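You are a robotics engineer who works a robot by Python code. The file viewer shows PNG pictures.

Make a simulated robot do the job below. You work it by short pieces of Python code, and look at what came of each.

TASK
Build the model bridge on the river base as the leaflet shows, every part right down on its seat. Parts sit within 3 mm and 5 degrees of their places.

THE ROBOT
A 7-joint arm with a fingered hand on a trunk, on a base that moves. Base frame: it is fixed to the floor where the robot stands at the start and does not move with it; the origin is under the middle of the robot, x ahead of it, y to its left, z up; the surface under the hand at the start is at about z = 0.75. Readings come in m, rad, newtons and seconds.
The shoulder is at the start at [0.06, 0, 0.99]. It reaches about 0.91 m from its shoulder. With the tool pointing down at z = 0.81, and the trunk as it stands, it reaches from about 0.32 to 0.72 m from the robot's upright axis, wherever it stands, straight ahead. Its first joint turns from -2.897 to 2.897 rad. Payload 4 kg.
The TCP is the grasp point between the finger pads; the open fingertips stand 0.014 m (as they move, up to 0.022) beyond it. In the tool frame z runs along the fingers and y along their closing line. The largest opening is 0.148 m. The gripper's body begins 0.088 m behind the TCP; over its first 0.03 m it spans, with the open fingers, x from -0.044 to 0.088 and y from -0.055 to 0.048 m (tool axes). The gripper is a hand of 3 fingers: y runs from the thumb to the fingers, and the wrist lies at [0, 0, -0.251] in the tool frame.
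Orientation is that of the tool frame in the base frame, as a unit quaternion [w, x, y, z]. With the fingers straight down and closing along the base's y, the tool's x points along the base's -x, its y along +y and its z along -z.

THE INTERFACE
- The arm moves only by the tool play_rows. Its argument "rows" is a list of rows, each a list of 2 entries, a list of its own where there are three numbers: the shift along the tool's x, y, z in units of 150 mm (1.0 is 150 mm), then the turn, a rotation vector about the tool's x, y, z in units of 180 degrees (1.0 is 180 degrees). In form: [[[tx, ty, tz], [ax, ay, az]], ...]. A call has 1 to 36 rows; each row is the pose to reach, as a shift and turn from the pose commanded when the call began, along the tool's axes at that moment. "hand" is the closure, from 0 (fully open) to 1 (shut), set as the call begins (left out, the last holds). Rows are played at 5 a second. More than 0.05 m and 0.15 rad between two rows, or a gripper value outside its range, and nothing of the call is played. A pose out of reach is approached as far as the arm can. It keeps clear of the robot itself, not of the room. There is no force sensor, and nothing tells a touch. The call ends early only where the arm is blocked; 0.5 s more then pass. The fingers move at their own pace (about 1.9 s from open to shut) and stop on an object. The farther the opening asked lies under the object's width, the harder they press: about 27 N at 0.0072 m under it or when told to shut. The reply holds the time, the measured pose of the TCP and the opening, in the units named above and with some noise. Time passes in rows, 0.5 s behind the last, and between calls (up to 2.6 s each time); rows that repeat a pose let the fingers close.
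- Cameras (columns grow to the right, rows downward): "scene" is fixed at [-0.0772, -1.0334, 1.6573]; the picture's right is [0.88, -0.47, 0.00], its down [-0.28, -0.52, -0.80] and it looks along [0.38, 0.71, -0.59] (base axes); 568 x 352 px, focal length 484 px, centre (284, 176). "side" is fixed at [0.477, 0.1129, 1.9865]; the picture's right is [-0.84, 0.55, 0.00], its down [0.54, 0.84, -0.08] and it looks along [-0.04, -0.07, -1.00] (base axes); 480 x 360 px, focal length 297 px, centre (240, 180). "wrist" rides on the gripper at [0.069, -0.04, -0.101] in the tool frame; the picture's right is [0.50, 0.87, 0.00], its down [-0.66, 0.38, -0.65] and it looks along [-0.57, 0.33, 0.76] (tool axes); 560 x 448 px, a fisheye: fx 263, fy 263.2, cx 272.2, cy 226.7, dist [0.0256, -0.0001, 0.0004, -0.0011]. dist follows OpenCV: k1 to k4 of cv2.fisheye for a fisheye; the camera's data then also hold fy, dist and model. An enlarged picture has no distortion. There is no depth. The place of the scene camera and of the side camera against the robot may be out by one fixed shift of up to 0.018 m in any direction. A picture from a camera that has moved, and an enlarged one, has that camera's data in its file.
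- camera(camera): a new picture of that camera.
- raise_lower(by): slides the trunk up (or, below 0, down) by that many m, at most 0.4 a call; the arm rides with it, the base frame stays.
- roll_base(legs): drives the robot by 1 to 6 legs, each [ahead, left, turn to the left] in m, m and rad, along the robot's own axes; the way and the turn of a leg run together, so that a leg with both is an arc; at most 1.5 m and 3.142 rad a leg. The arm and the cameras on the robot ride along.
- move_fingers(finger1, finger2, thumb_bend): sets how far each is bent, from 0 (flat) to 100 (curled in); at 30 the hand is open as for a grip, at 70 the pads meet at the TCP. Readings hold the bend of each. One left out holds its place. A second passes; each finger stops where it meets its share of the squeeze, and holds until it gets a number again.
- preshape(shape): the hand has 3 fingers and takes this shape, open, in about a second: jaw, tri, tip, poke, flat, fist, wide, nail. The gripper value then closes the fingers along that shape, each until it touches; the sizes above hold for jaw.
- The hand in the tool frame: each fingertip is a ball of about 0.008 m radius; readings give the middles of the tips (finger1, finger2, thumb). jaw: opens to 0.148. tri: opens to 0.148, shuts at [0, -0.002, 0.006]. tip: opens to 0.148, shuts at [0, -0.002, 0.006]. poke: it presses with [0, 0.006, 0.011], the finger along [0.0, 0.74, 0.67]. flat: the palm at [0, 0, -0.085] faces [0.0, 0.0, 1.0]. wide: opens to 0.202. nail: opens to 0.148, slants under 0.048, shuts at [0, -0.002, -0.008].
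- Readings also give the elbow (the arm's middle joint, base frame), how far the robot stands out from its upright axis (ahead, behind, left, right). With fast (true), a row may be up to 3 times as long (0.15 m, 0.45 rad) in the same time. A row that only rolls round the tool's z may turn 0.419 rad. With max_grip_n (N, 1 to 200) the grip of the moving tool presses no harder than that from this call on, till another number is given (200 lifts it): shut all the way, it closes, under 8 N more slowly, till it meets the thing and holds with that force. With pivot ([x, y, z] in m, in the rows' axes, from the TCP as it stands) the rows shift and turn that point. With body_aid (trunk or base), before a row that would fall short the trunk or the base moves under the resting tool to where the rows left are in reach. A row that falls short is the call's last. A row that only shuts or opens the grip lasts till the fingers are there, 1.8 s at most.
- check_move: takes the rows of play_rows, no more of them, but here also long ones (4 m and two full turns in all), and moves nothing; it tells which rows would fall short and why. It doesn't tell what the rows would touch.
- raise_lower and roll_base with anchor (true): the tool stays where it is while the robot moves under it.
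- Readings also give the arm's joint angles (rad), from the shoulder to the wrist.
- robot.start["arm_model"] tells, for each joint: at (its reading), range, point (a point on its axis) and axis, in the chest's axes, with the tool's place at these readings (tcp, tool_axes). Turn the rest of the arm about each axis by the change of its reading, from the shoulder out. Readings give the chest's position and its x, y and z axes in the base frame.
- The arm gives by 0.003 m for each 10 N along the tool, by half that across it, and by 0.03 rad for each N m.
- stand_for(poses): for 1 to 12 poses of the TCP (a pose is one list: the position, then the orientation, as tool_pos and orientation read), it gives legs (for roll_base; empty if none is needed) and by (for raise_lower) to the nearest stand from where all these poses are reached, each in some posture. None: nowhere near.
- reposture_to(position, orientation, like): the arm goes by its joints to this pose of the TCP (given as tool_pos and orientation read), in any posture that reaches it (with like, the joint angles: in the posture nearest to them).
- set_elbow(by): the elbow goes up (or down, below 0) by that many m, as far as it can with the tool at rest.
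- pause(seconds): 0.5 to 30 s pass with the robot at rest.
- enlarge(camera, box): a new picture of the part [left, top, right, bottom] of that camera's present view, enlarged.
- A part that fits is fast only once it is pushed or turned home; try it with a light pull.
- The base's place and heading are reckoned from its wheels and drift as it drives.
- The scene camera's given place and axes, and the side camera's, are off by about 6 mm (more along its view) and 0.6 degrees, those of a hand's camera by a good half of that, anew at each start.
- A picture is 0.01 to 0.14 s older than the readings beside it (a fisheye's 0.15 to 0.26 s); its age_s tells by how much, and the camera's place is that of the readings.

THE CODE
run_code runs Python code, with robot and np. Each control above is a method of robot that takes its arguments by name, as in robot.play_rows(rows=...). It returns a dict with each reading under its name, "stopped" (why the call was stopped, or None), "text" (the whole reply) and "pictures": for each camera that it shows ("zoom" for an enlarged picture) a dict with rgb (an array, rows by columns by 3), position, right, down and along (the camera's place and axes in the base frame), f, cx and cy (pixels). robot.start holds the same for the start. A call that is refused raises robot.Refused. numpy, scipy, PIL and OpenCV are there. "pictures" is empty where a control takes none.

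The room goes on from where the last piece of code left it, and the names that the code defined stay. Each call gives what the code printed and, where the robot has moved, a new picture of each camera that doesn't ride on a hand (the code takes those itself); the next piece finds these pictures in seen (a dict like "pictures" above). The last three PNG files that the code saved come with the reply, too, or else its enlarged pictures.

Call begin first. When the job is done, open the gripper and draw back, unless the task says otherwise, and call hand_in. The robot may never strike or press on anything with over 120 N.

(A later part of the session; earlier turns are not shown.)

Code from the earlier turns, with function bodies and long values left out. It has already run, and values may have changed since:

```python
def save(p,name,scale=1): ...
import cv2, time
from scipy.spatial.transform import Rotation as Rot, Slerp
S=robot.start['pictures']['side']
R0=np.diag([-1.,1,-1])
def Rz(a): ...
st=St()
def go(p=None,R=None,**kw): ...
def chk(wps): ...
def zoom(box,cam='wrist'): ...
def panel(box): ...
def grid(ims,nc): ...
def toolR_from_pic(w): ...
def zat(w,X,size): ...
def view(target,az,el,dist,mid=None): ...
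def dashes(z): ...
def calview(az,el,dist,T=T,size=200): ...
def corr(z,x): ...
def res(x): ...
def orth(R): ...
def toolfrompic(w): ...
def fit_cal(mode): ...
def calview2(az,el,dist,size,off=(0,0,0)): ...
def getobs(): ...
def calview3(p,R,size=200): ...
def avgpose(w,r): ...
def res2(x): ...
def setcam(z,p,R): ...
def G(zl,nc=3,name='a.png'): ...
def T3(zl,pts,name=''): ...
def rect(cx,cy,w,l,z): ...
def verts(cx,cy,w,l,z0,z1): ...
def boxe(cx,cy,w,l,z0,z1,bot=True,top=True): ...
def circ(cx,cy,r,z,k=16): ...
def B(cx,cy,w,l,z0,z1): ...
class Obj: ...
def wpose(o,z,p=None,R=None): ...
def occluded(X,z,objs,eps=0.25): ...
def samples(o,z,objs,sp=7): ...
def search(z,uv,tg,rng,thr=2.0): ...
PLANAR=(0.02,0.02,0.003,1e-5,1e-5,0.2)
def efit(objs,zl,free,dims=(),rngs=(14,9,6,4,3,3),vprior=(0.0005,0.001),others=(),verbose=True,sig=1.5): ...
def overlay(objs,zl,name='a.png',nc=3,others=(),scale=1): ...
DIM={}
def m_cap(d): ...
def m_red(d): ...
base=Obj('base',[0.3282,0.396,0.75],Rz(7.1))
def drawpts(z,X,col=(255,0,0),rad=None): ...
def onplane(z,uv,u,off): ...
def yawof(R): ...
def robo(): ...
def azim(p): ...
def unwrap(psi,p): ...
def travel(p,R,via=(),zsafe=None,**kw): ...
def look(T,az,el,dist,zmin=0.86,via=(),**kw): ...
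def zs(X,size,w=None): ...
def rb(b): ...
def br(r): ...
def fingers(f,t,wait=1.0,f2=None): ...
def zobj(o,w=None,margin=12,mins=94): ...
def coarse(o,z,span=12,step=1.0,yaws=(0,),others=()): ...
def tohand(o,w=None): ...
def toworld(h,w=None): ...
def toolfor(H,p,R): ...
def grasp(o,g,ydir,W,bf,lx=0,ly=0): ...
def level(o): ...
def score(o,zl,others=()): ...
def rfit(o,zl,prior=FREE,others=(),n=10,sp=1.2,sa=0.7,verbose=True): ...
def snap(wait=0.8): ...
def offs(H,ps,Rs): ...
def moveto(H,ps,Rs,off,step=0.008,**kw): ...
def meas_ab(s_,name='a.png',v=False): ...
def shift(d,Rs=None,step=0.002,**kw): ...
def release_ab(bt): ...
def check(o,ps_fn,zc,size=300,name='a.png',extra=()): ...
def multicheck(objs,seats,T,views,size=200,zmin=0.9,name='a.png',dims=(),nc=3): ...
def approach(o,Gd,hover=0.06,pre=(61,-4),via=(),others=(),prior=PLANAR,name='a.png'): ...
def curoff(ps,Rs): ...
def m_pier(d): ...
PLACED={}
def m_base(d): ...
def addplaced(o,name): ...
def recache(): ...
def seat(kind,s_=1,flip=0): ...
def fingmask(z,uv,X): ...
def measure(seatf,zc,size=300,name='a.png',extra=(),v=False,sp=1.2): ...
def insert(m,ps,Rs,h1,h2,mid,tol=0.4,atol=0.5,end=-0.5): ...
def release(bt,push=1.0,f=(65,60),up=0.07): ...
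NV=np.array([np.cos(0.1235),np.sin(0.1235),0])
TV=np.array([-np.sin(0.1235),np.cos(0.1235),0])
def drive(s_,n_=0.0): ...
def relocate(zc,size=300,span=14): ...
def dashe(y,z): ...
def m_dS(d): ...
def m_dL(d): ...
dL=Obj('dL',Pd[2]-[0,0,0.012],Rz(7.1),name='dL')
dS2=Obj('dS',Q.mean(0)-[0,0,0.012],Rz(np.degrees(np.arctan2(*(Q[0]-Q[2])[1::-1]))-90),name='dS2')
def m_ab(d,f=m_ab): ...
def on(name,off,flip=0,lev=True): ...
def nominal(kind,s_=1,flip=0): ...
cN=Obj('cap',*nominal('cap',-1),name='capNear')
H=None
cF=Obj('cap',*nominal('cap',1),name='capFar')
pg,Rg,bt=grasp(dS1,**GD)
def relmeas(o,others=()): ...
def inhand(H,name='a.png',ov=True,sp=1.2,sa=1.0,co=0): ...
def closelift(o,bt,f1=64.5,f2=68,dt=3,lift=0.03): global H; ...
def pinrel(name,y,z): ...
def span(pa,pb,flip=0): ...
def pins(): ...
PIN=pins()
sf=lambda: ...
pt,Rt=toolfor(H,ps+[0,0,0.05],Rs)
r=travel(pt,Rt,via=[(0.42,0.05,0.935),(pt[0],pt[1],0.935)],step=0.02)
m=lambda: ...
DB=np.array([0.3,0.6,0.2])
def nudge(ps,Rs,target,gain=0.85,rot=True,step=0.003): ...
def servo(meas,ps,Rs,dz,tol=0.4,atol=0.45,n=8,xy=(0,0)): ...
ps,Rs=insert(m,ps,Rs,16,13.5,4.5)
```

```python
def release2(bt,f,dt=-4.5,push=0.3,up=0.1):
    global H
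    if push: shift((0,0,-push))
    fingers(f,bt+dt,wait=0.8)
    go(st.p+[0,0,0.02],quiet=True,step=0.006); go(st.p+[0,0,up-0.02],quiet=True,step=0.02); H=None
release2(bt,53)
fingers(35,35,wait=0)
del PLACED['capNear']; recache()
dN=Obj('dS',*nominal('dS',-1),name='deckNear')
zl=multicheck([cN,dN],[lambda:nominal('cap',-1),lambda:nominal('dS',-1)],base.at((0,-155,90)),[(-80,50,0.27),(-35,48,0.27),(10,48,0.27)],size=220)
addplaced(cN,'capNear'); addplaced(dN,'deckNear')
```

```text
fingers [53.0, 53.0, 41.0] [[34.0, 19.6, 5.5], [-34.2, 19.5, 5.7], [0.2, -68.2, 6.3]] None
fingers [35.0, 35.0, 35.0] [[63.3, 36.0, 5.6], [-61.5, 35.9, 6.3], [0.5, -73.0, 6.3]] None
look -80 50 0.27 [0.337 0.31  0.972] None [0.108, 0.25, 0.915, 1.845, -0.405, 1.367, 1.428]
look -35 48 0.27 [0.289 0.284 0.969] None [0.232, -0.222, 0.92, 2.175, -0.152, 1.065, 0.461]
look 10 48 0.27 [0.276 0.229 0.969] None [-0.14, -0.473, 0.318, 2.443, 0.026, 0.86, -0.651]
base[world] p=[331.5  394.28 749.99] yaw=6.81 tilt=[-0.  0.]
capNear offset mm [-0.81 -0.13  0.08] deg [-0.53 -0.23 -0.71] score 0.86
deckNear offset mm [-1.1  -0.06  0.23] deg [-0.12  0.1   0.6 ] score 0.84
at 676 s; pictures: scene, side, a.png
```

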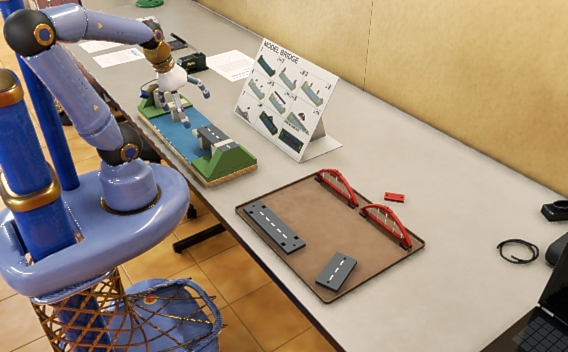

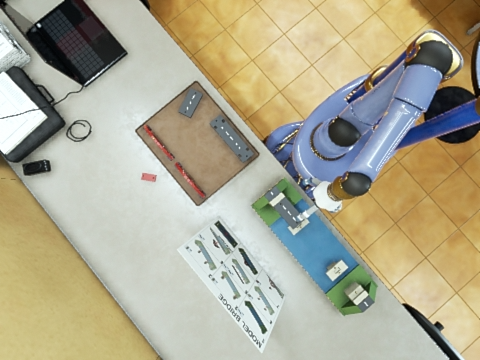

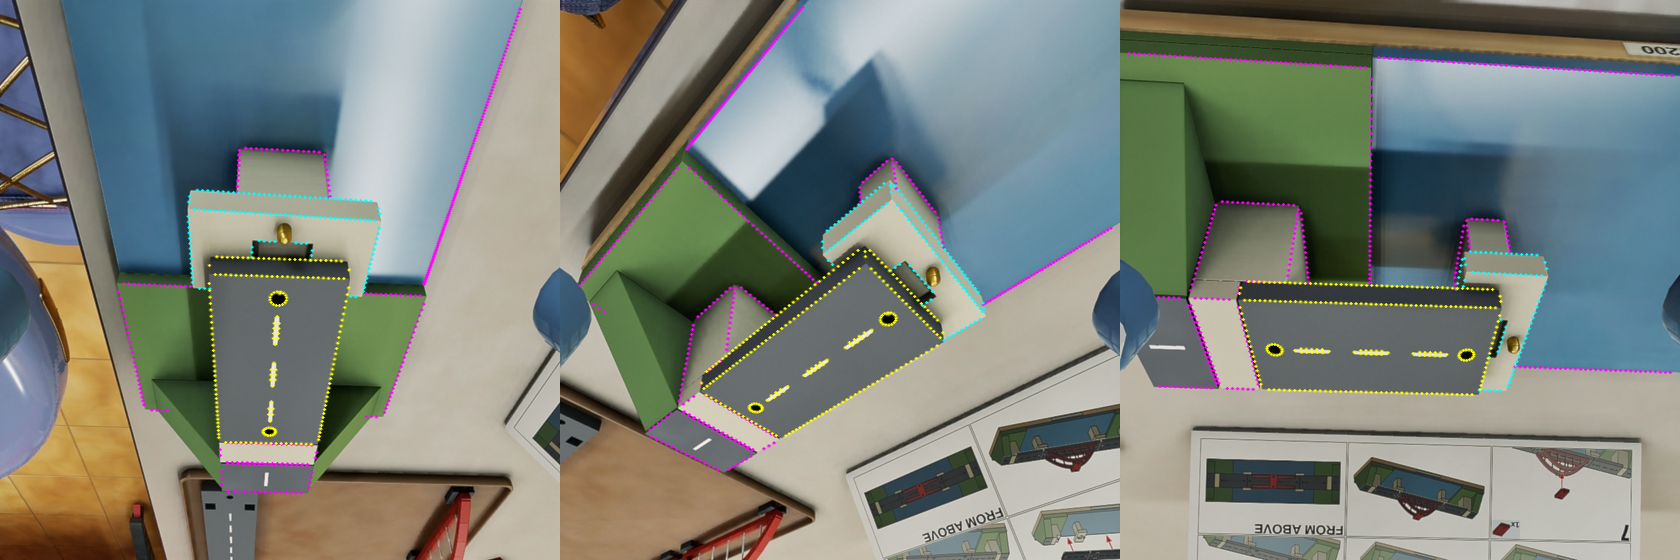

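```python
dS2.p[:2]+=[-0.003,0.002]; print(dS2)
GD2=dict(g=(0,0,10.4),ydir=(-1,0,0),W=58,bf=58)
pg,Rg,bt=grasp(dS2,**GD2); print(pg,bt,yawof(Rg),unwrap(yawof(Rg),pg),azim(pg))
fingers(53,bt-2,wait=0)
r=travel([0.45,-0.1,1.0],Rz(0)@R0,via=[(0.36,0.15,1.0)]); print(r['joint angles'])
chk([(pg+[0,0,0.15],Rg),(pg+[0,0,0.06],Rg),(pg,Rg)])
```

```text
dS2[world] p=[ 427.9  -368.98  752.8 ] yaw=-59.93 tilt=[ 0. -0.]
[ 0.4172 -0.3505  0.7692] 43.027027027027025 30.069348962529244 30.06934896252926 -49.917964039254
fingers [53.0, 53.0, 42.0] [[35.0, 19.6, 6.1], [-35.4, 19.2, 5.2], [-0.3, -62.1, 5.4]] None
t 679.8 pos [ 0.4522 -0.0989  0.999 ] err mm [ 2.2  1.1 -1. ] rot err deg [-0.23  0.    0.11] w 0.0741 bend [53.0, 53.0, 42.0] stopped None
[0.208, 0.276, -0.45, 1.6, 0.12, 1.293, -2.107]
every row is in reach
fingertips at the last pose, as now bent (base frame): [[0.377, -0.351, 0.764], [0.436, -0.317, 0.763], [0.447, -0.405, 0.764]]
at 680 s; pictures: scene, side
```

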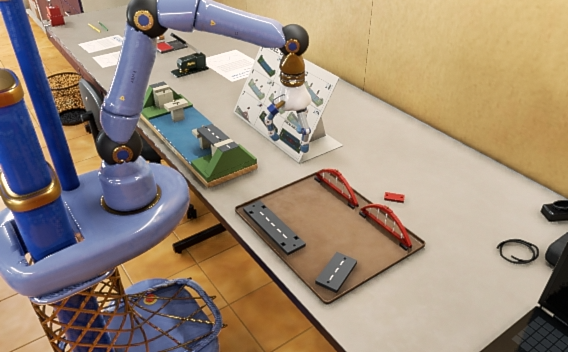

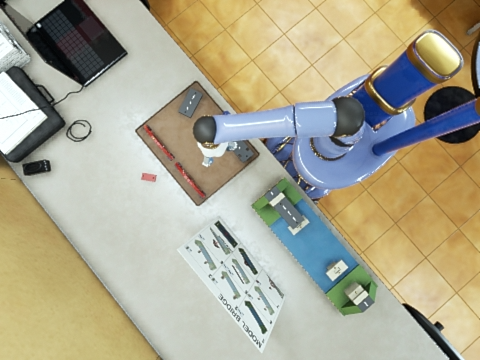

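```python
def flatapproach(o,Gd,via=(),zt=16.5,name='b.png',span_=10,hover=0.06):
    level(o); pg,Rg,bt=grasp(o,**Gd)
    r=travel(pg+[0,0,hover],Rg,via=via); print(r['joint angles'])
    w=snap(); z=zobj(o,margin=30); coarse(o,z,span=span_); s_=rfit(o,[z],PLANAR); assert s_>0.6
    pg,Rg,bt=grasp(o,**Gd); go(pg+[0,0,0.016],Rg,step=0.01,quiet=True); h,z=relmeas(o)
    pg,Rg,bt=grasp(o,**Gd); go(pg+[0,0,0.004],Rg,step=0.004,quiet=True); h,z=relmeas(o)
    for i in range(3):
        pg,Rg,bt=grasp(o,**Gd); want=Rg.T@(o.p-pg); e=h.p-np.array([want[0],want[1],zt/1000])
        if abs(e[2])<0.0004 and np.abs(e[:2]).max()<0.001: break
        if i>0 and e[2]>0 and e[2]<0.001: break
        go(st.p+st.R@(e*[0.8,0.8,1]),step=0.002,quiet=True); h,z=relmeas(o)
    overlay([o],[z],name,nc=1,scale=1.3); return bt
bt=flatapproach(dS2,GD2,via=[(pg[0],pg[1],0.92)])
z=closelift(dS2,bt,f1=56.5,f2=60.5,dt=3,lift=0.012)
```

```text
t 682.3 pos [ 0.4141 -0.3523  0.8282] err mm [-3.1 -1.8 -1. ] rot err deg [ 0.22  0.06 -0.05] w 0.074 bend [53.0, 53.0, 42.0] stopped None
[0.984, 0.794, -0.061, 1.265, 0.051, 1.086, -3.002]
coarse 7.34 [1. 1. 0.] 0
fit n=220 inl=1.00 med=0.19px
   dS2[world] p=[ 429.24 -368.24  752.62] yaw=-60.10 tilt=[0. 0.] sd [0.06 0.07 0.25] [0.   0.   0.09]
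   score 0.89 agree 6/10 moved [ 0.34 -0.26 -0.18]
dS2[tool] p=[ -0.35 -21.    32.48] yaw=-89.86 tilt=[-0.28  0.19] [[33.6, 20.1, 5.9], [-33.9, 19.9, 5.5], [-0.3, -62.1, 5.4]]
dS2[tool] p=[ -0.58 -21.38  19.95] yaw=-89.86 tilt=[-0.27  0.18] [[33.6, 20.1, 5.9], [-33.9, 19.9, 5.5], [-0.3, -62.1, 5.4]]
dS2[tool] p=[ -0.54 -21.32  17.08] yaw=-89.86 tilt=[-0.43  0.16] [[33.6, 20.1, 5.9], [-33.9, 19.9, 5.5], [-0.3, -62.1, 5.4]]
fingers [56.0, 56.0, 43.0] [[30.2, 16.8, 5.6], [-28.7, 16.8, 5.6], [-0.1, -60.2, 6.2]] None
fingers [60.0, 60.0, 45.0] [[22.1, 13.0, 6.9], [-21.9, 14.5, 5.5], [-0.5, -55.0, 5.8]] None
coarse 7.47 [0.25 1.   0.  ] 0
fit n=244 inl=0.96 med=0.15px
   dS2[tool] p=[ -0.29 -20.57  16.38] yaw=-90.16 tilt=[-0.48 -0.03] sd [0.07 0.09 0.17] [0.38 0.15 0.07]
   score 0.86 agree 8/10 moved [ 0.   -0.25 -0.7 ]
   world dS2[world] p=[ 428.8  -368.5   753.34] yaw=-59.86 tilt=[-0.27 -0.21]
t 694.0 pos [ 0.4187 -0.3495  0.781 ] err mm [ 0.4  1.4 -0.8] rot err deg [-0.02 -0.09  0.04] w 0.0572 bend [60.0, 60.0, 45.0] stopped None
fit n=241 inl=0.97 med=0.17px
   dS2[tool] p=[ -0.22 -20.66  16.26] yaw=-90.12 tilt=[-0.55 -0.29] sd [0.07 0.09 0.18] [0.4  0.17 0.07]
   score 0.85 agree 6/10 moved [ 0.07 -0.09 -0.12]
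   world dS2[world] p=[ 429.23 -367.8   764.6 ] yaw=-59.93 tilt=[-0.52 -0.  ]
at 695 s; pictures: scene, side, b.png, a.png
```

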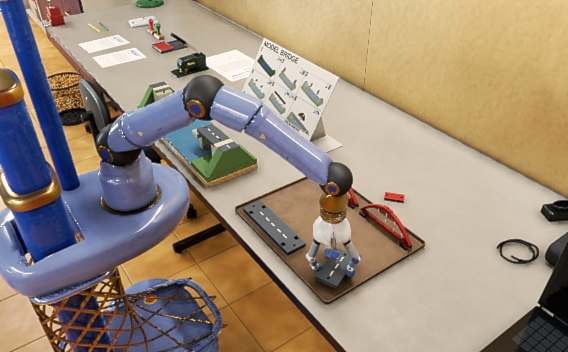

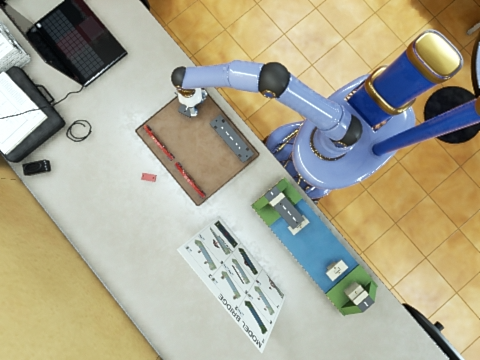

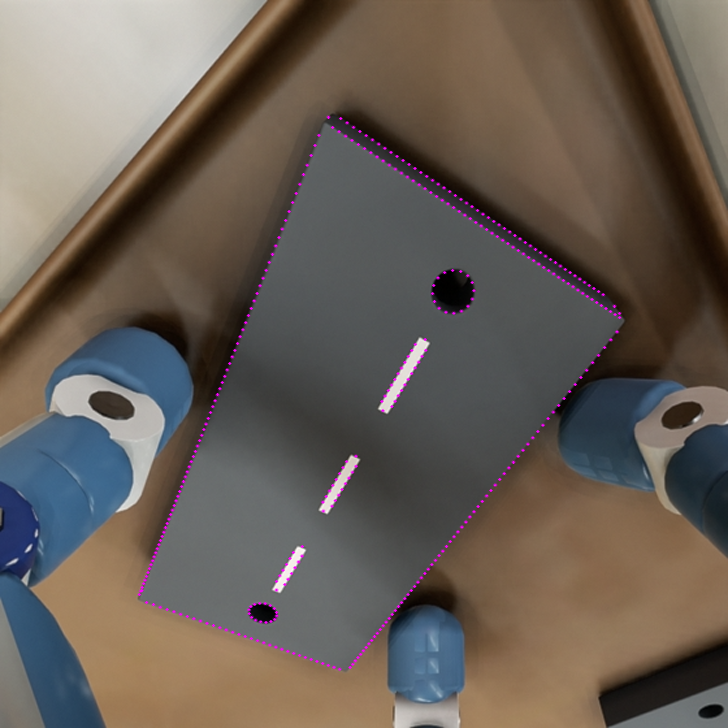

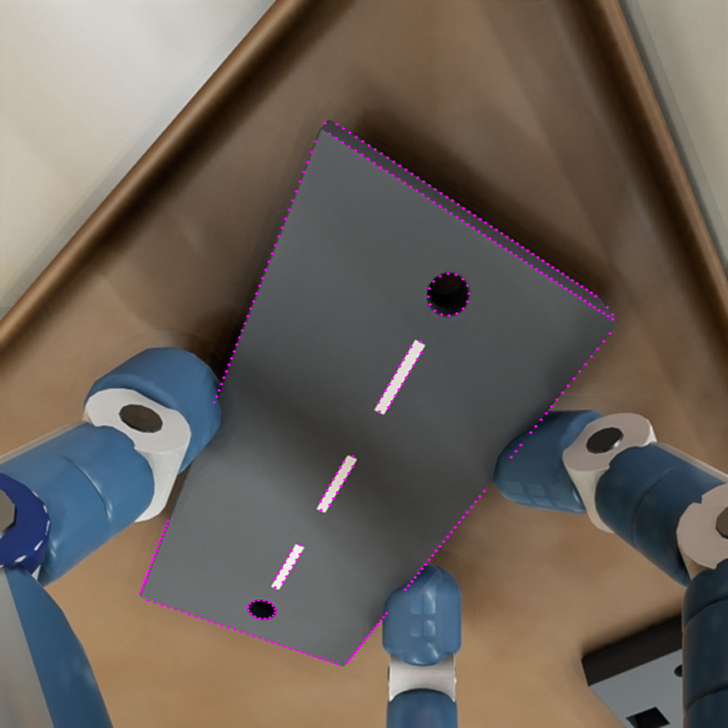

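```python
PIN=pins(); sf=lambda:span(PIN[4],PIN[5],0)
level(base); base.p[2]=0.7499; ps,Rs=sf(); pt,Rt=toolfor(H,ps+[0,0,0.05],Rs); print(pt,yawof(Rt))
go(st.p+[0,0.02,0.15],step=0.02,quiet=True)
r=travel(pt,Rt,via=[(0.45,-0.1,0.94),(0.42,0.1,0.94),(0.35,0.35,0.94),(pt[0],pt[1],0.935)],step=0.02); print(r['joint angles'])
m=lambda:measure(sf,[base.at((0,130,70))],size=320)
ps,Rs=m()
moveto(H,ps,Rs,(0,-1,22),step=0.01); ps,Rs=m()
```

```text
[0.291  0.5576 0.9142] 96.60457460859634
t 707.8 pos [0.2945 0.5587 0.9096] err mm [ 3.5  1.1 -4.6] rot err deg [-0.58 -0.12 -0.44] w 0.0566 bend [61.0, 61.0, 45.0] stopped None
[-0.504, 0.712, 0.74, 1.342, -0.471, 1.276, -1.845]
0.84 dS2[tool] p=[ -0.37 -21.19  15.78] yaw=-90.14 tilt=[-1.09 -0.07] 0.95 base[world] p=[329.9  394.37 750.09] yaw=6.98 tilt=[-0.05 -0.12]
  >> offset from seat mm [ 5.97  0.96 45.53] deg [-0.29 -0.48 -0.56]
0.82 dS2[tool] p=[ -0.37 -21.08  16.08] yaw=-90.21 tilt=[-0.56 -0.26] 0.91 base[world] p=[330.29 394.51 749.25] yaw=6.95 tilt=[-0.07 -0.17]
  >> offset from seat mm [ 0.1  -1.19 21.63] deg [-0.21  0.49  0.01]
at 710 s; pictures: scene, side, a.png
```

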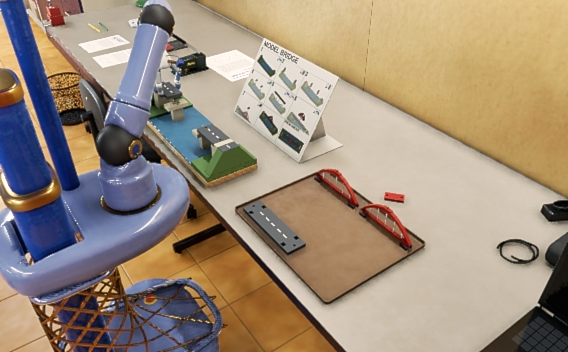

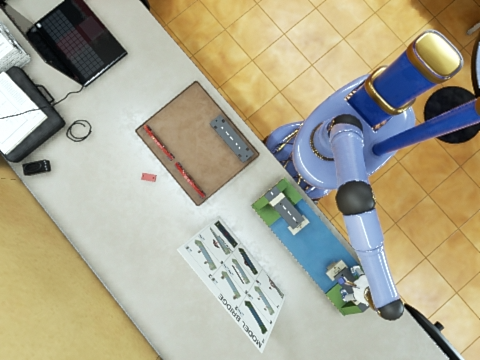

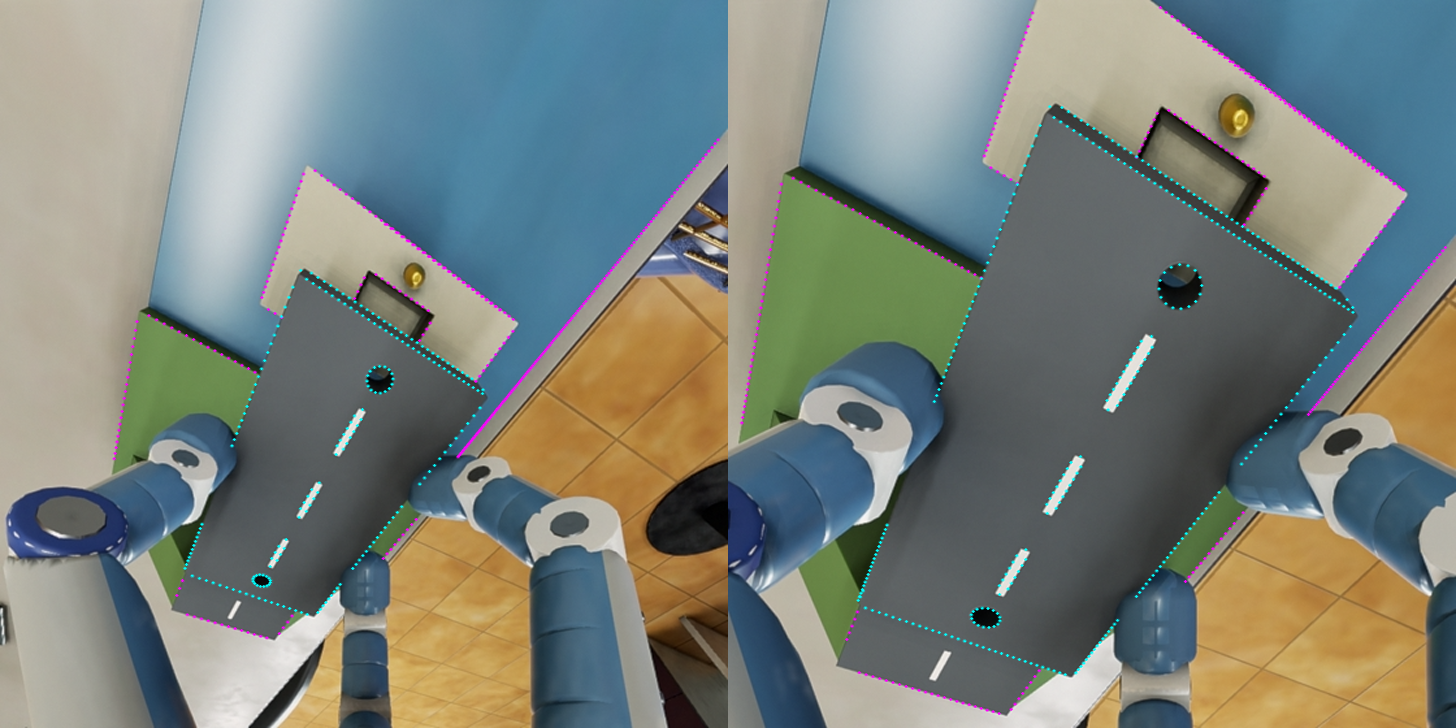

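```python
ps,Rs=insert(m,ps,Rs,16,13.5,4.5)
```

```text
0.87 dS2[tool] p=[ -0.38 -21.02  16.17] yaw=-90.22 tilt=[-0.32 -0.26] 0.9 base[world] p=[329.82 394.1  749.53] yaw=6.89 tilt=[ 0.02 -0.13]
  >> offset from seat mm [-0.43  0.02 16.16] deg [-0.25  0.71  0.03]
0.86 dS2[tool] p=[ -0.38 -21.01  16.16] yaw=-90.23 tilt=[-0.23 -0.25] 0.89 base[world] p=[329.31 395.05 749.91] yaw=6.91 tilt=[ 0.01 -0.12]
  >> offset from seat mm [ 0.49 -0.26 13.05] deg [-0.24  0.79  0.04]
0.87 dS2[tool] p=[ -0.38 -21.02  16.16] yaw=-90.22 tilt=[-0.28 -0.26] 0.89 base[world] p=[330.69 394.8  749.17] yaw=6.92 tilt=[ 0.04 -0.06]
  >> offset from seat mm [ 0.33 -0.68 13.81] deg [-0.15  0.08  0.53]
0.87 dS2[tool] p=[ -0.37 -21.03  16.13] yaw=-90.22 tilt=[-0.3  -0.28] 0.9 base[world] p=[330.15 395.37 749.34] yaw=6.89 tilt=[ 0.04 -0.02]
  >> offset from seat mm [-0.42 -0.13 13.35] deg [-0.19  0.08  0.03]
0.87 dS2[tool] p=[ -0.38 -21.03  16.15] yaw=-90.22 tilt=[-0.3  -0.27] 0.93 base[world] p=[330.4  395.54 749.84] yaw=6.88 tilt=[0.05 0.05]
  >> offset from seat mm [ 0.24  0.87 12.96] deg [-0.19  0.08  0.04]
0.87 dS2[tool] p=[ -0.38 -21.02  16.16] yaw=-90.22 tilt=[-0.27 -0.26] 0.91 base[world] p=[330.17 394.51 750.29] yaw=6.90 tilt=[0.08 0.02]
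  >> offset from seat mm [-0.19  0.48 13.91] deg [-0.17  0.11  0.04]
0.87 dS2[tool] p=[ -0.38 -21.01  16.16] yaw=-90.22 tilt=[-0.25 -0.26] 0.9 base[world] p=[330.2  394.01 749.88] yaw=6.97 tilt=[0.04 0.05]
  >> offset from seat mm [ 0.66  0.07 13.4 ] deg [-0.17  0.12  0.04]
0.88 dS2[tool] p=[ -0.38 -21.03  16.17] yaw=-90.22 tilt=[-0.27 -0.25] 0.9 base[world] p=[329.1  393.63 749.28] yaw=6.90 tilt=[0.06 0.02]
  >> offset from seat mm [-0.62  0.01 13.93] deg [-0.17  0.11  0.04]
0.86 dS2[tool] p=[ -0.37 -21.01  16.16] yaw=-90.22 tilt=[-0.23 -0.26] 0.88 base[world] p=[330.36 395.35 749.58] yaw=6.88 tilt=[ 0.07 -0.  ]
  >> offset from seat mm [ 0.24 -0.4  13.44] deg [-0.18  0.14  0.05]
aligned False
at 722 s; pictures: scene, side, a.png
```

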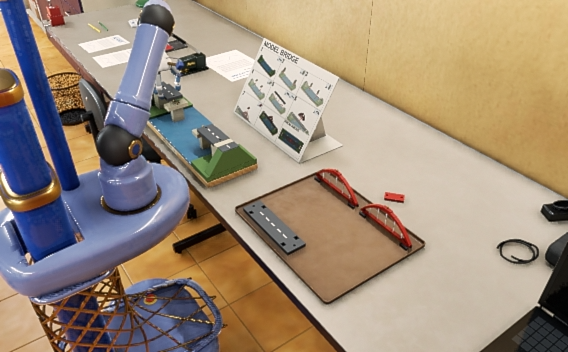

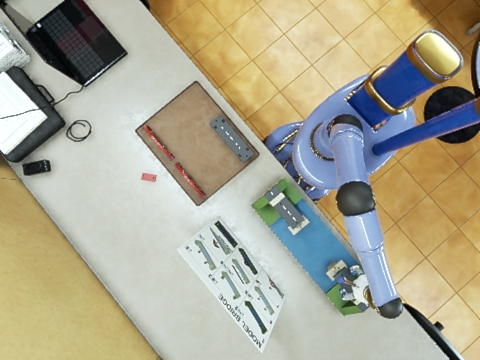

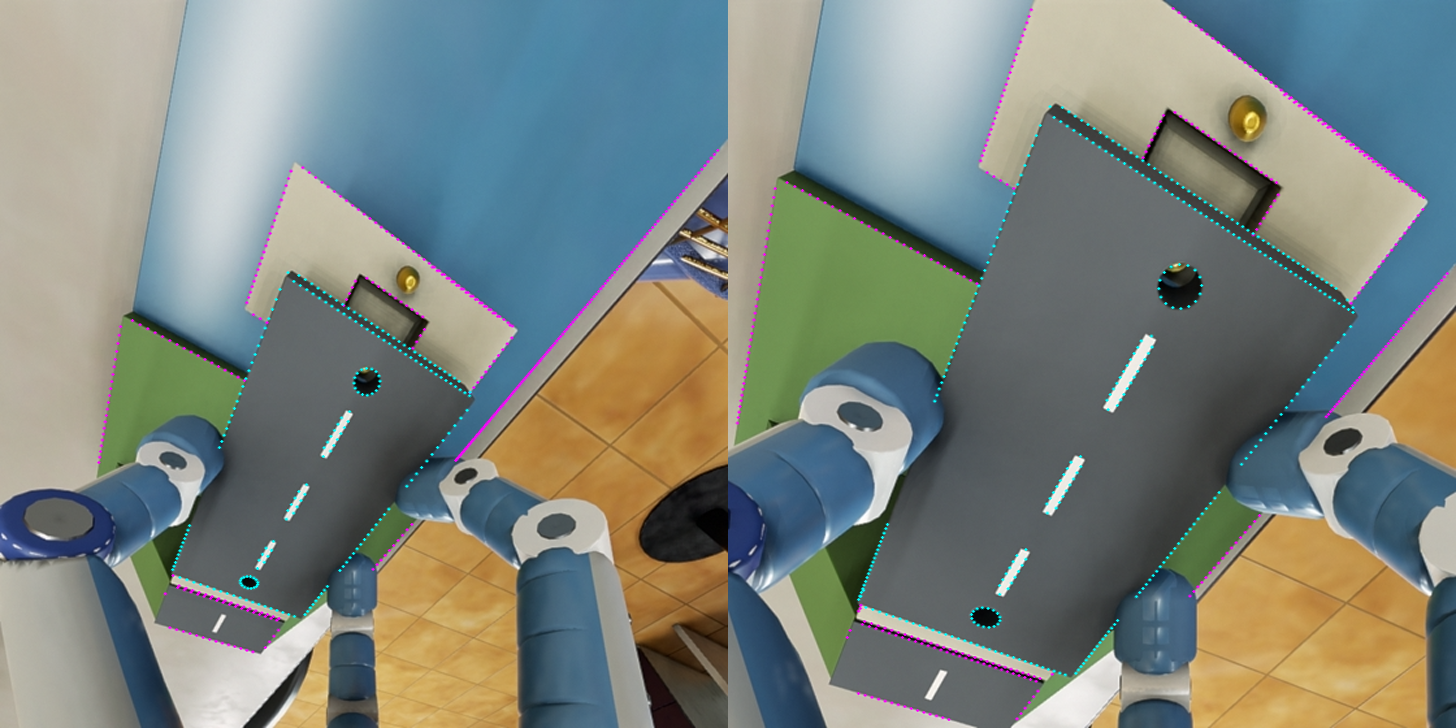

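```python
def godown(m,ps,Rs,mid,end=-0.5):
    d,a=curoff(ps,Rs); shift((-d[0]*0.3,-d[1]*0.3,mid-d[2]),Rs); ps,Rs=m(); d,a=curoff(ps,Rs)
    if d[2]<mid+1.5 and np.abs(a).max()<2.5: shift((-d[0]*0.3,-d[1]*0.3,-d[2]+end),Rs); ps,Rs=m()
    else: print('NOT GOING IN')
    return ps,Rs
ps,Rs=godown(m,ps,Rs,4.5)
```

```text
0.87 dS2[tool] p=[ -0.35 -20.98  16.09] yaw=-90.27 tilt=[ 0.09 -0.15] 0.9 base[world] p=[330.15 395.24 749.33] yaw=6.91 tilt=[0.09 0.03]
  >> offset from seat mm [ 0.   -0.1   3.98] deg [-0.09  0.44  0.11]
0.86 dS2[tool] p=[ -0.38 -21.1   15.75] yaw=-90.26 tilt=[-0.54  0.13] 0.93 base[world] p=[329.62 394.13 749.8 ] yaw=6.92 tilt=[0.13 0.02]
  >> offset from seat mm [0.24 0.32 0.58] deg [ 0.17 -0.27  0.1 ]
at 726 s; pictures: scene, side, a.png
```

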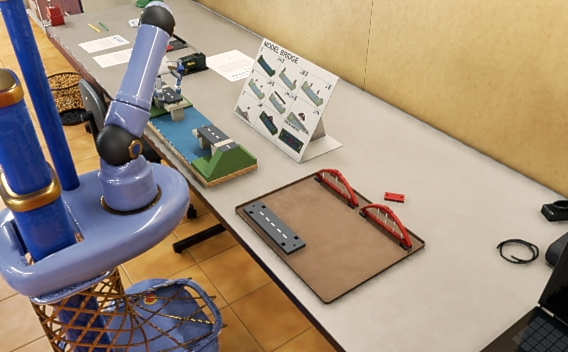

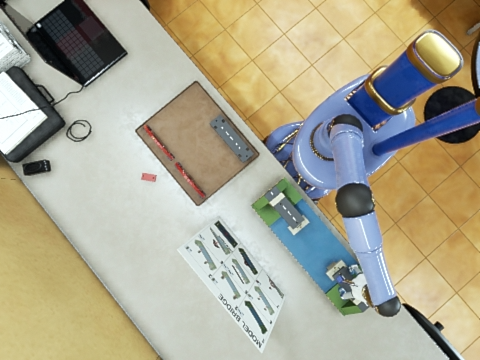

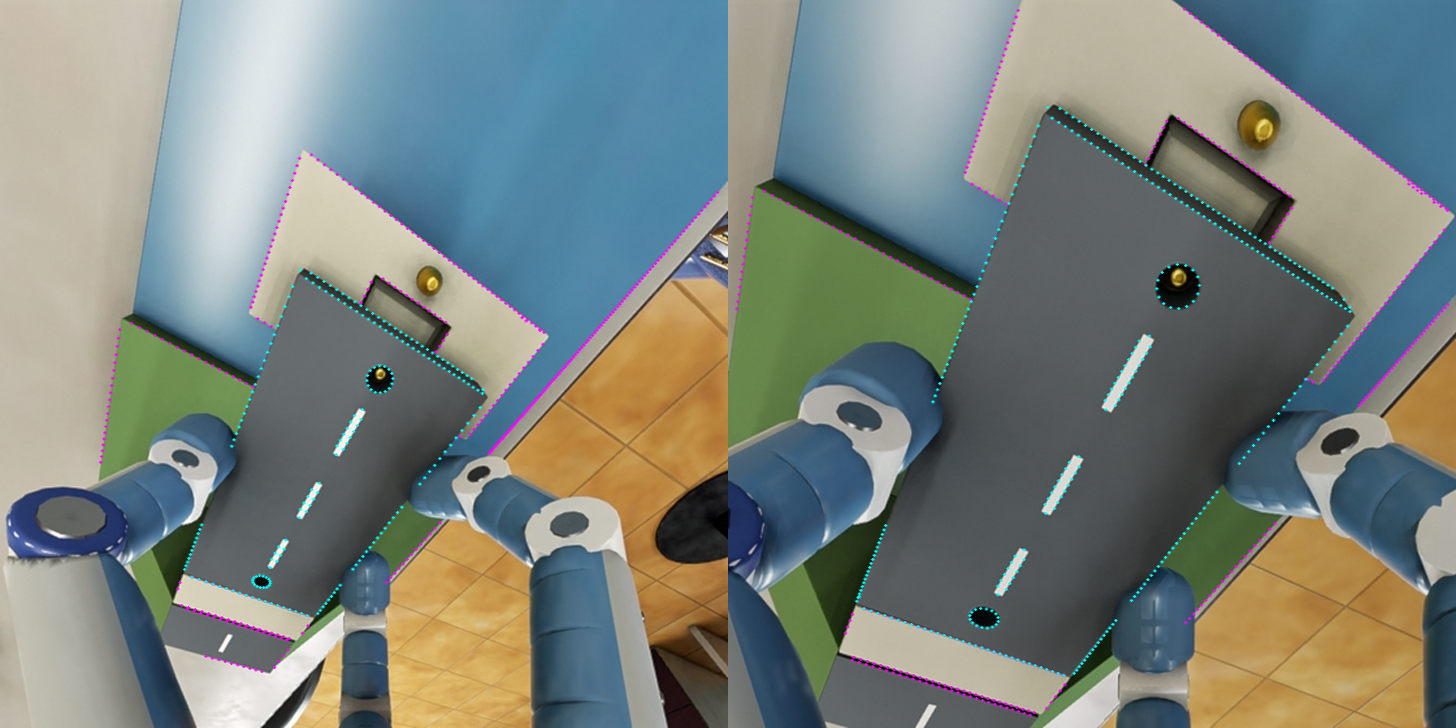

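```python
release2(bt,53)
fingers(35,35,wait=0)
del PLACED['capFar']; recache()
dF=Obj('dS',*nominal('dS',1),name='deckFar')
zl=multicheck([cF,dF],[lambda:nominal('cap',1),lambda:nominal('dS',1)],base.at((0,155,90)),[(115,50,0.27),(65,48,0.27),(15,48,0.27)],size=220)
addplaced(cF,'capFar'); addplaced(dF,'deckFar'); PIN=pins(); print(np.array(PIN))
```

```text
fingers [53.0, 53.0, 40.0] [[34.1, 20.7, 5.2], [-34.4, 19.5, 5.7], [0.4, -68.5, 5.5]] None
fingers [35.0, 35.0, 35.0] [[63.1, 35.8, 6.2], [-62.7, 35.3, 6.8], [0.0, -73.2, 5.7]] None
look 115 50 0.27 [0.34  0.485 0.972] None [-0.035, 0.454, 0.874, 1.599, -0.127, 1.087, -2.028]
look 65 48 0.27 [0.28  0.481 0.969] None [-0.209, 0.148, 0.738, 1.915, -0.105, 0.803, -1.051]
look 15 48 0.27 [0.24  0.529 0.969] None [-0.695, 0.321, 0.585, 1.7, -0.522, 1.089, 0.304]
base[world] p=[330.14 395.41 749.58] yaw=6.88 tilt=[0. 0.]
capFar offset mm [-0.18 -0.17  0.28] deg [ 0.82 -0.15  0.2 ] score 0.9
deckFar offset mm [0.27 0.06 0.37] deg [ 0.12 -0.01  0.05] score 0.84
[[  -0.1205 -213.06     97.7252]
 [  -1.018  -121.9975   97.9914]
 [  -0.7202  -98.0004   97.7687]
 [  -0.1778   97.6272   97.9123]
 [  -0.2612  121.6246   98.254 ]
 [  -0.2314  212.7301   97.8252]]
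at 740 s; pictures: scene, side, a.png
```

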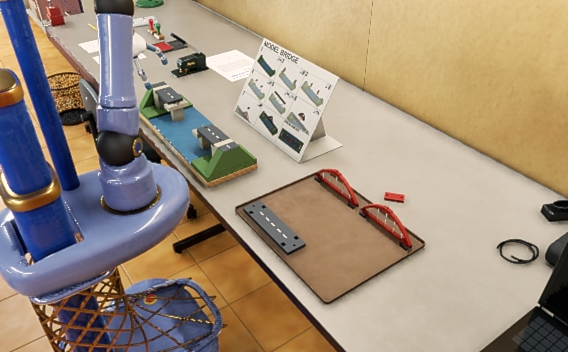

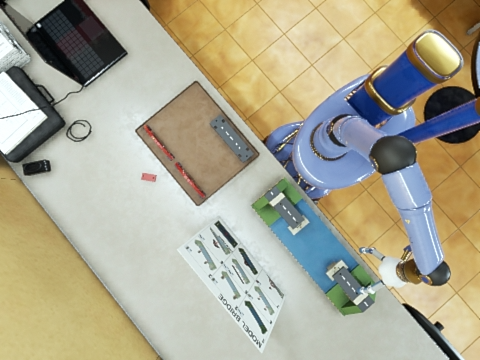

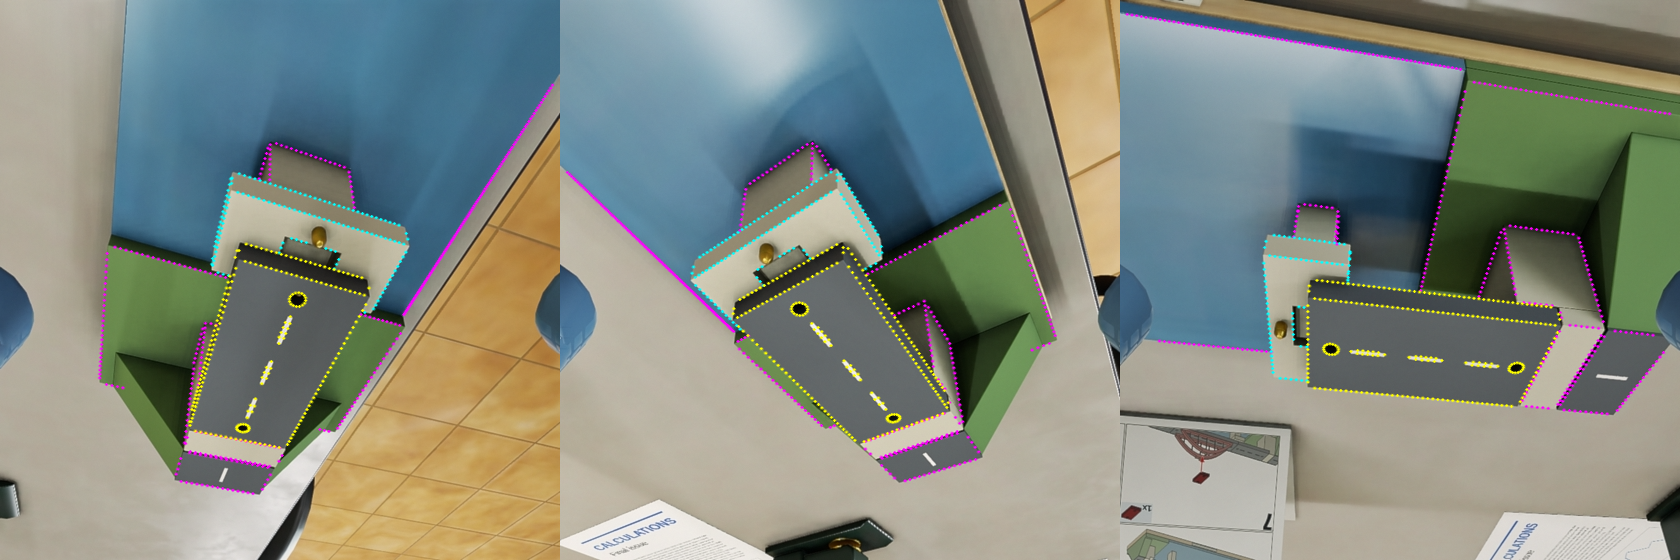

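```python
GL=dict(g=(0,0,10.4),ydir=(1,0,0),W=58,bf=56)
pg,Rg,bt=grasp(dL,**GL); print(pg,bt,yawof(Rg))
fingers(51,bt-1.5,wait=0)
bt=flatapproach(dL,GL,via=[(0.33,0.4,0.98),(0.42,0.05,0.98),(pg[0],pg[1],0.92)])
save(zoom([235,180,315,255],'scene'),'c.png',1.3)
```

```text
[ 0.3873 -0.145   0.7694] 44.02702702702703 -82.98702989846363
fingers [51.0, 50.0, 43.0] [[36.8, 21.9, 5.6], [-37.6, 22.1, 6.1], [0.0, -59.6, 6.4]] None
t 745.6 pos [ 0.3892 -0.1469  0.8294] err mm [ 1.9 -1.9  0. ] rot err deg [ 0.41 -0.06  0.28] w 0.074 bend [51.0, 50.0, 43.0] stopped None
[0.466, 0.401, -0.333, 1.993, 0.19, 0.78, -0.894]
coarse 7.2 [ 0. -1.  0.] 0
fit n=231 inl=1.00 med=0.15px
   dL[world] p=[ 367.98 -148.37  753.14] yaw=6.98 tilt=[0. 0.] sd [0.08 0.09 0.27] [0.   0.   0.07]
   score 0.88 agree 9/10 moved [0.11 0.03 0.16]
dL[tool] p=[ -1.54 -18.62  32.8 ] yaw=89.67 tilt=[ 0.16 -0.07] [[36.8, 21.9, 5.6], [-37.6, 22.1, 6.1], [0.0, -59.6, 6.4]]
dL[tool] p=[  0.07 -19.42  20.39] yaw=90.18 tilt=[ 0.26 -0.02] [[36.8, 21.9, 5.6], [-37.6, 22.1, 6.1], [0.5, -59.3, 5.5]]
dL[tool] p=[ -0.03 -22.82  16.82] yaw=89.62 tilt=[ 0.15 -0.03] [[36.8, 21.9, 5.6], [-36.7, 20.7, 4.2], [0.7, -61.2, 6.5]]
at 752 s; pictures: scene, side, b.png, c.png
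```

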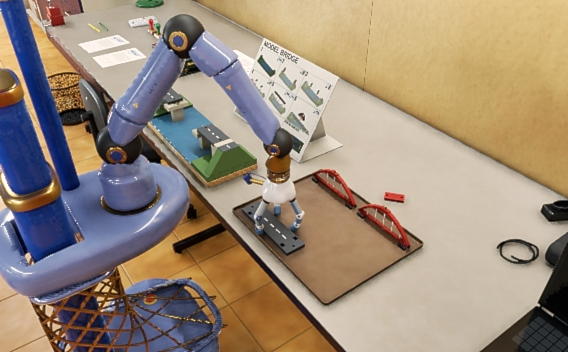

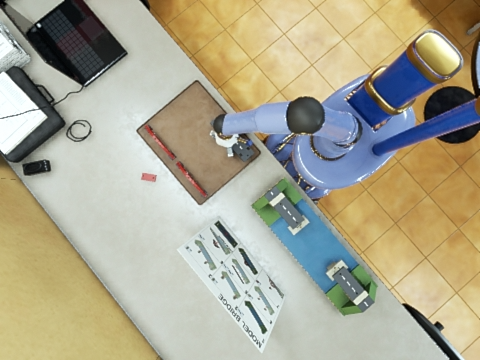

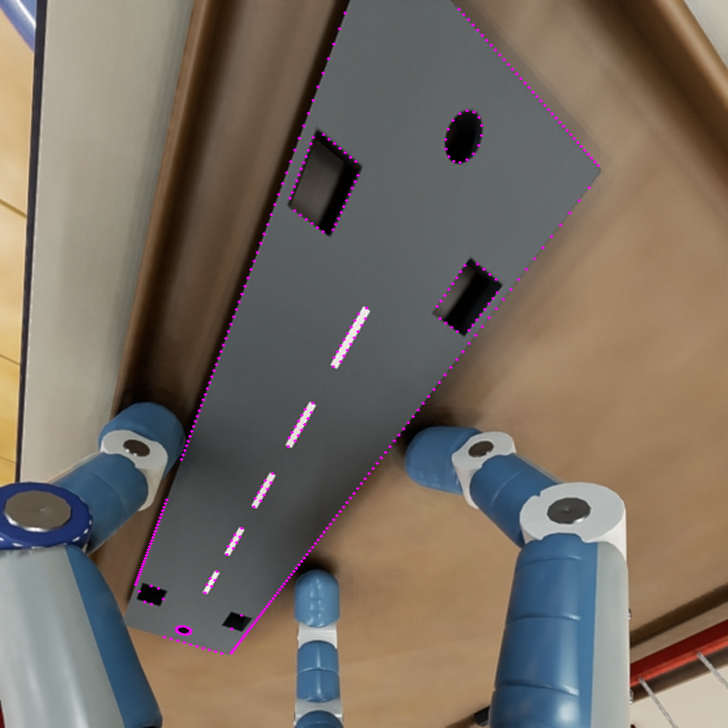

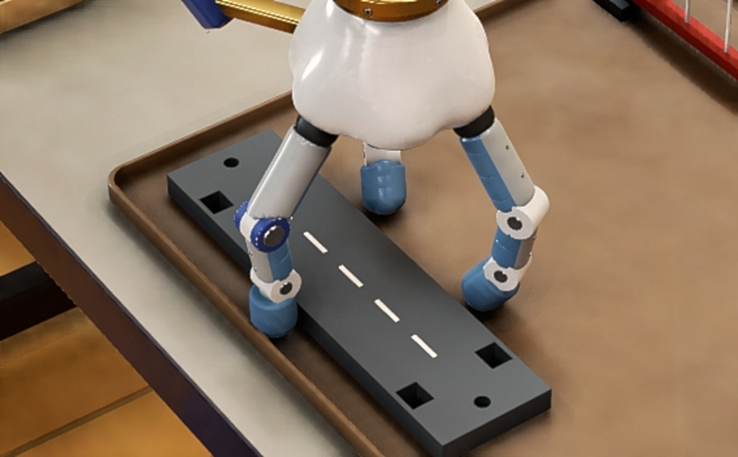

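```python
Sn=robot.camera(camera='side')['pictures']['side']
a=np.asarray(S['rgb'])[70:215,125:275]; b=np.asarray(Sn['rgb'])[70:215,125:275]
up=lambda x:cv2.resize(x.astype('uint8'),None,fx=5,fy=5,interpolation=cv2.INTER_CUBIC)
grid([up(a),up(b)],2).save('a.png')
z1=zoom([245,205,285,245],'scene'); z2=zoom([305,155,425,255],'scene'); G([z1,z2],2,'b.png')
w=snap(); save(zs(w['tp']+w['tR']@np.array([0.01,-0.06,0.008]),130),'c.png',1.3); print(dL)
```

```text
dL[world] p=[ 364.41 -148.68  753.15] yaw=7.57 tilt=[-0.  0.]
at 753 s; pictures: scene, side, a.png, b.png, c.png
```

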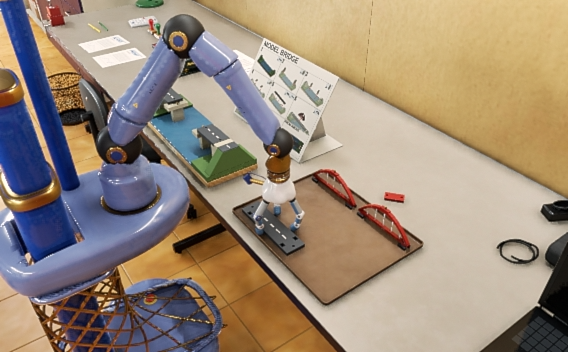

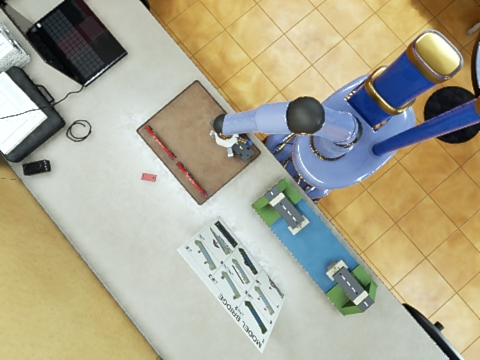

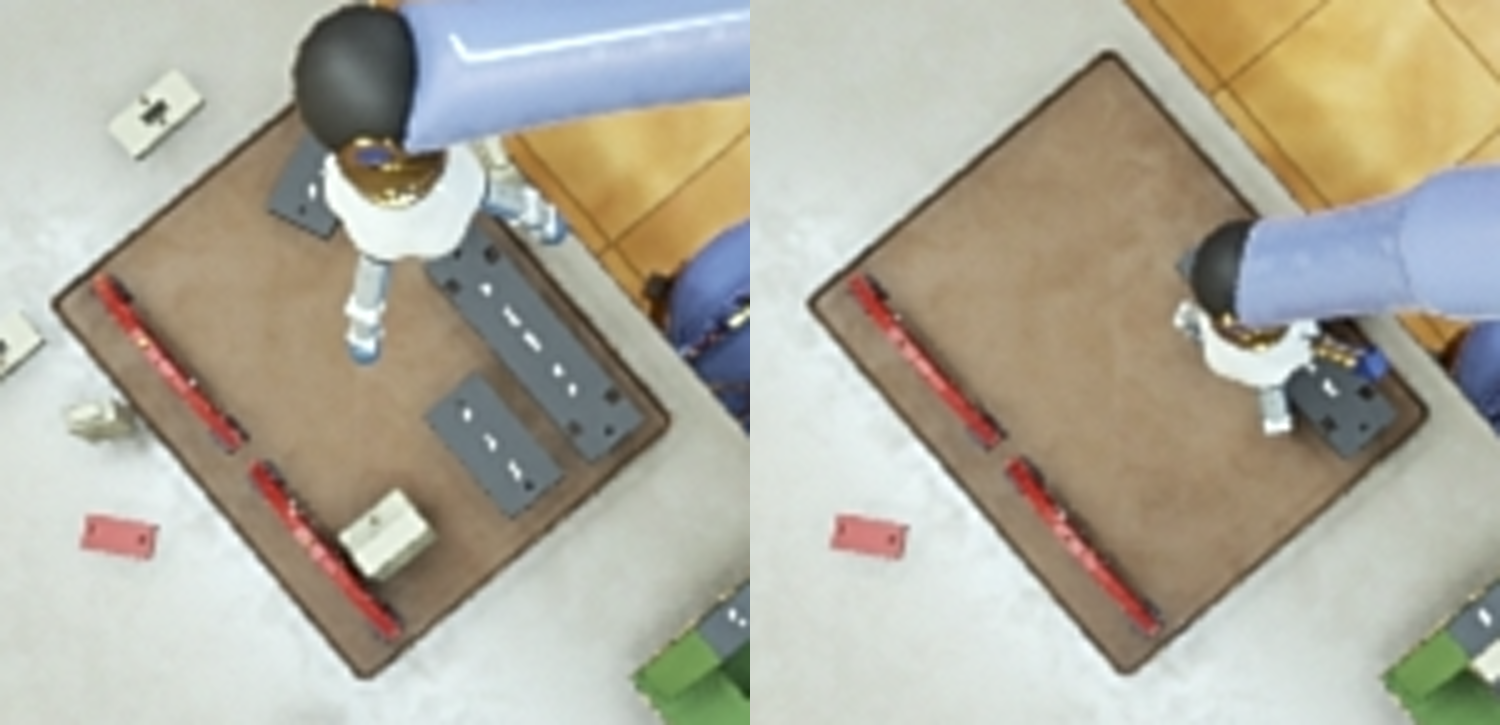

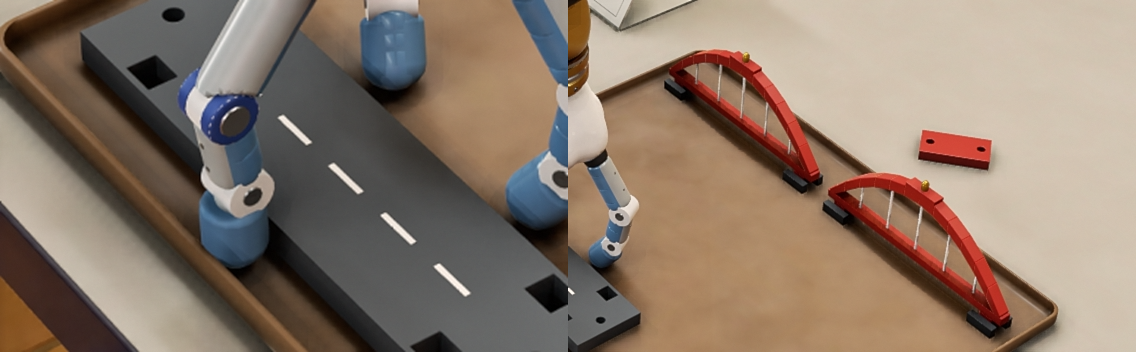

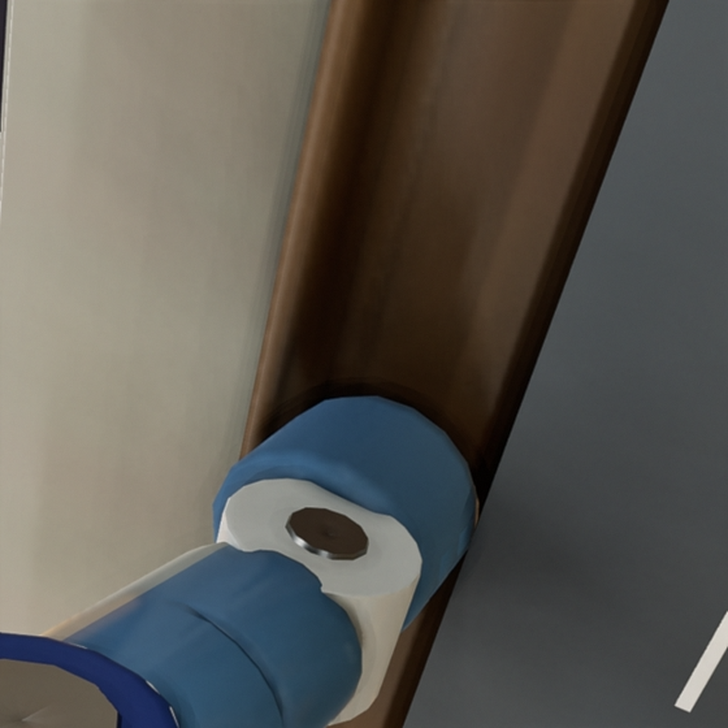

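```python
h,z=relmeas(dL)
bt=42.4
z=closelift(dL,bt,f1=58,f2=62,dt=3,lift=0.014)
robot.pause(seconds=3); z=inhand(H,ov=False)
```

```text
dL[tool] p=[ -0.04 -22.82  16.78] yaw=89.61 tilt=[ 0.13 -0.03] [[36.8, 21.9, 5.6], [-36.7, 20.7, 4.2], [0.4, -60.3, 6.0]]
fingers [57.0, 57.0, 43.0] [[27.8, 16.0, 6.3], [-28.1, 15.7, 5.0], [-0.4, -61.2, 5.9]] None
fingers [62.0, 63.0, 45.0] [[18.9, 13.0, 4.8], [-16.9, 11.5, 5.2], [0.2, -55.9, 5.5]] None
coarse 7.08 [0.25 1.   0.  ] 0
fit n=262 inl=0.97 med=0.11px
   dL[tool] p=[ -0.2  -21.9   15.81] yaw=90.04 tilt=[0.46 0.11] sd [0.06 0.11 0.17] [0.55 0.11 0.06]
   score 0.87 agree 3/10 moved [-0.42 -0.08 -0.96]
   world dL[world] p=[ 365.37 -148.75  753.88] yaw=7.15 tilt=[-0.06 -0.26]
t 759.4 pos [ 0.3868 -0.1466  0.7849] err mm [-0.3 -0.8  1.3] rot err deg [-0.08 -0.14  0.03] w 0.056 bend [62.0, 63.0, 45.0] stopped None
fit n=262 inl=0.96 med=0.10px
   dL[tool] p=[ -0.25 -21.89  15.84] yaw=90.05 tilt=[0.53 0.51] sd [0.06 0.1  0.16] [0.51 0.11 0.05]
   score 0.90 agree 8/10 moved [-0.04  0.    0.03]
   world dL[world] p=[ 365.74 -148.76  768.38] yaw=7.16 tilt=[-0.47 -0.49]
fit n=262 inl=0.96 med=0.11px
   dL[tool] p=[ -0.25 -21.89  15.85] yaw=90.05 tilt=[0.54 0.51] sd [0.06 0.1  0.16] [0.51 0.11 0.05]
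   score 0.90 agree 10/10 moved [-0.  0.  0.]
   world dL[world] p=[ 365.74 -148.76  768.43] yaw=7.16 tilt=[-0.47 -0.5 ]
at 764 s; pictures: scene, side, a.png
```

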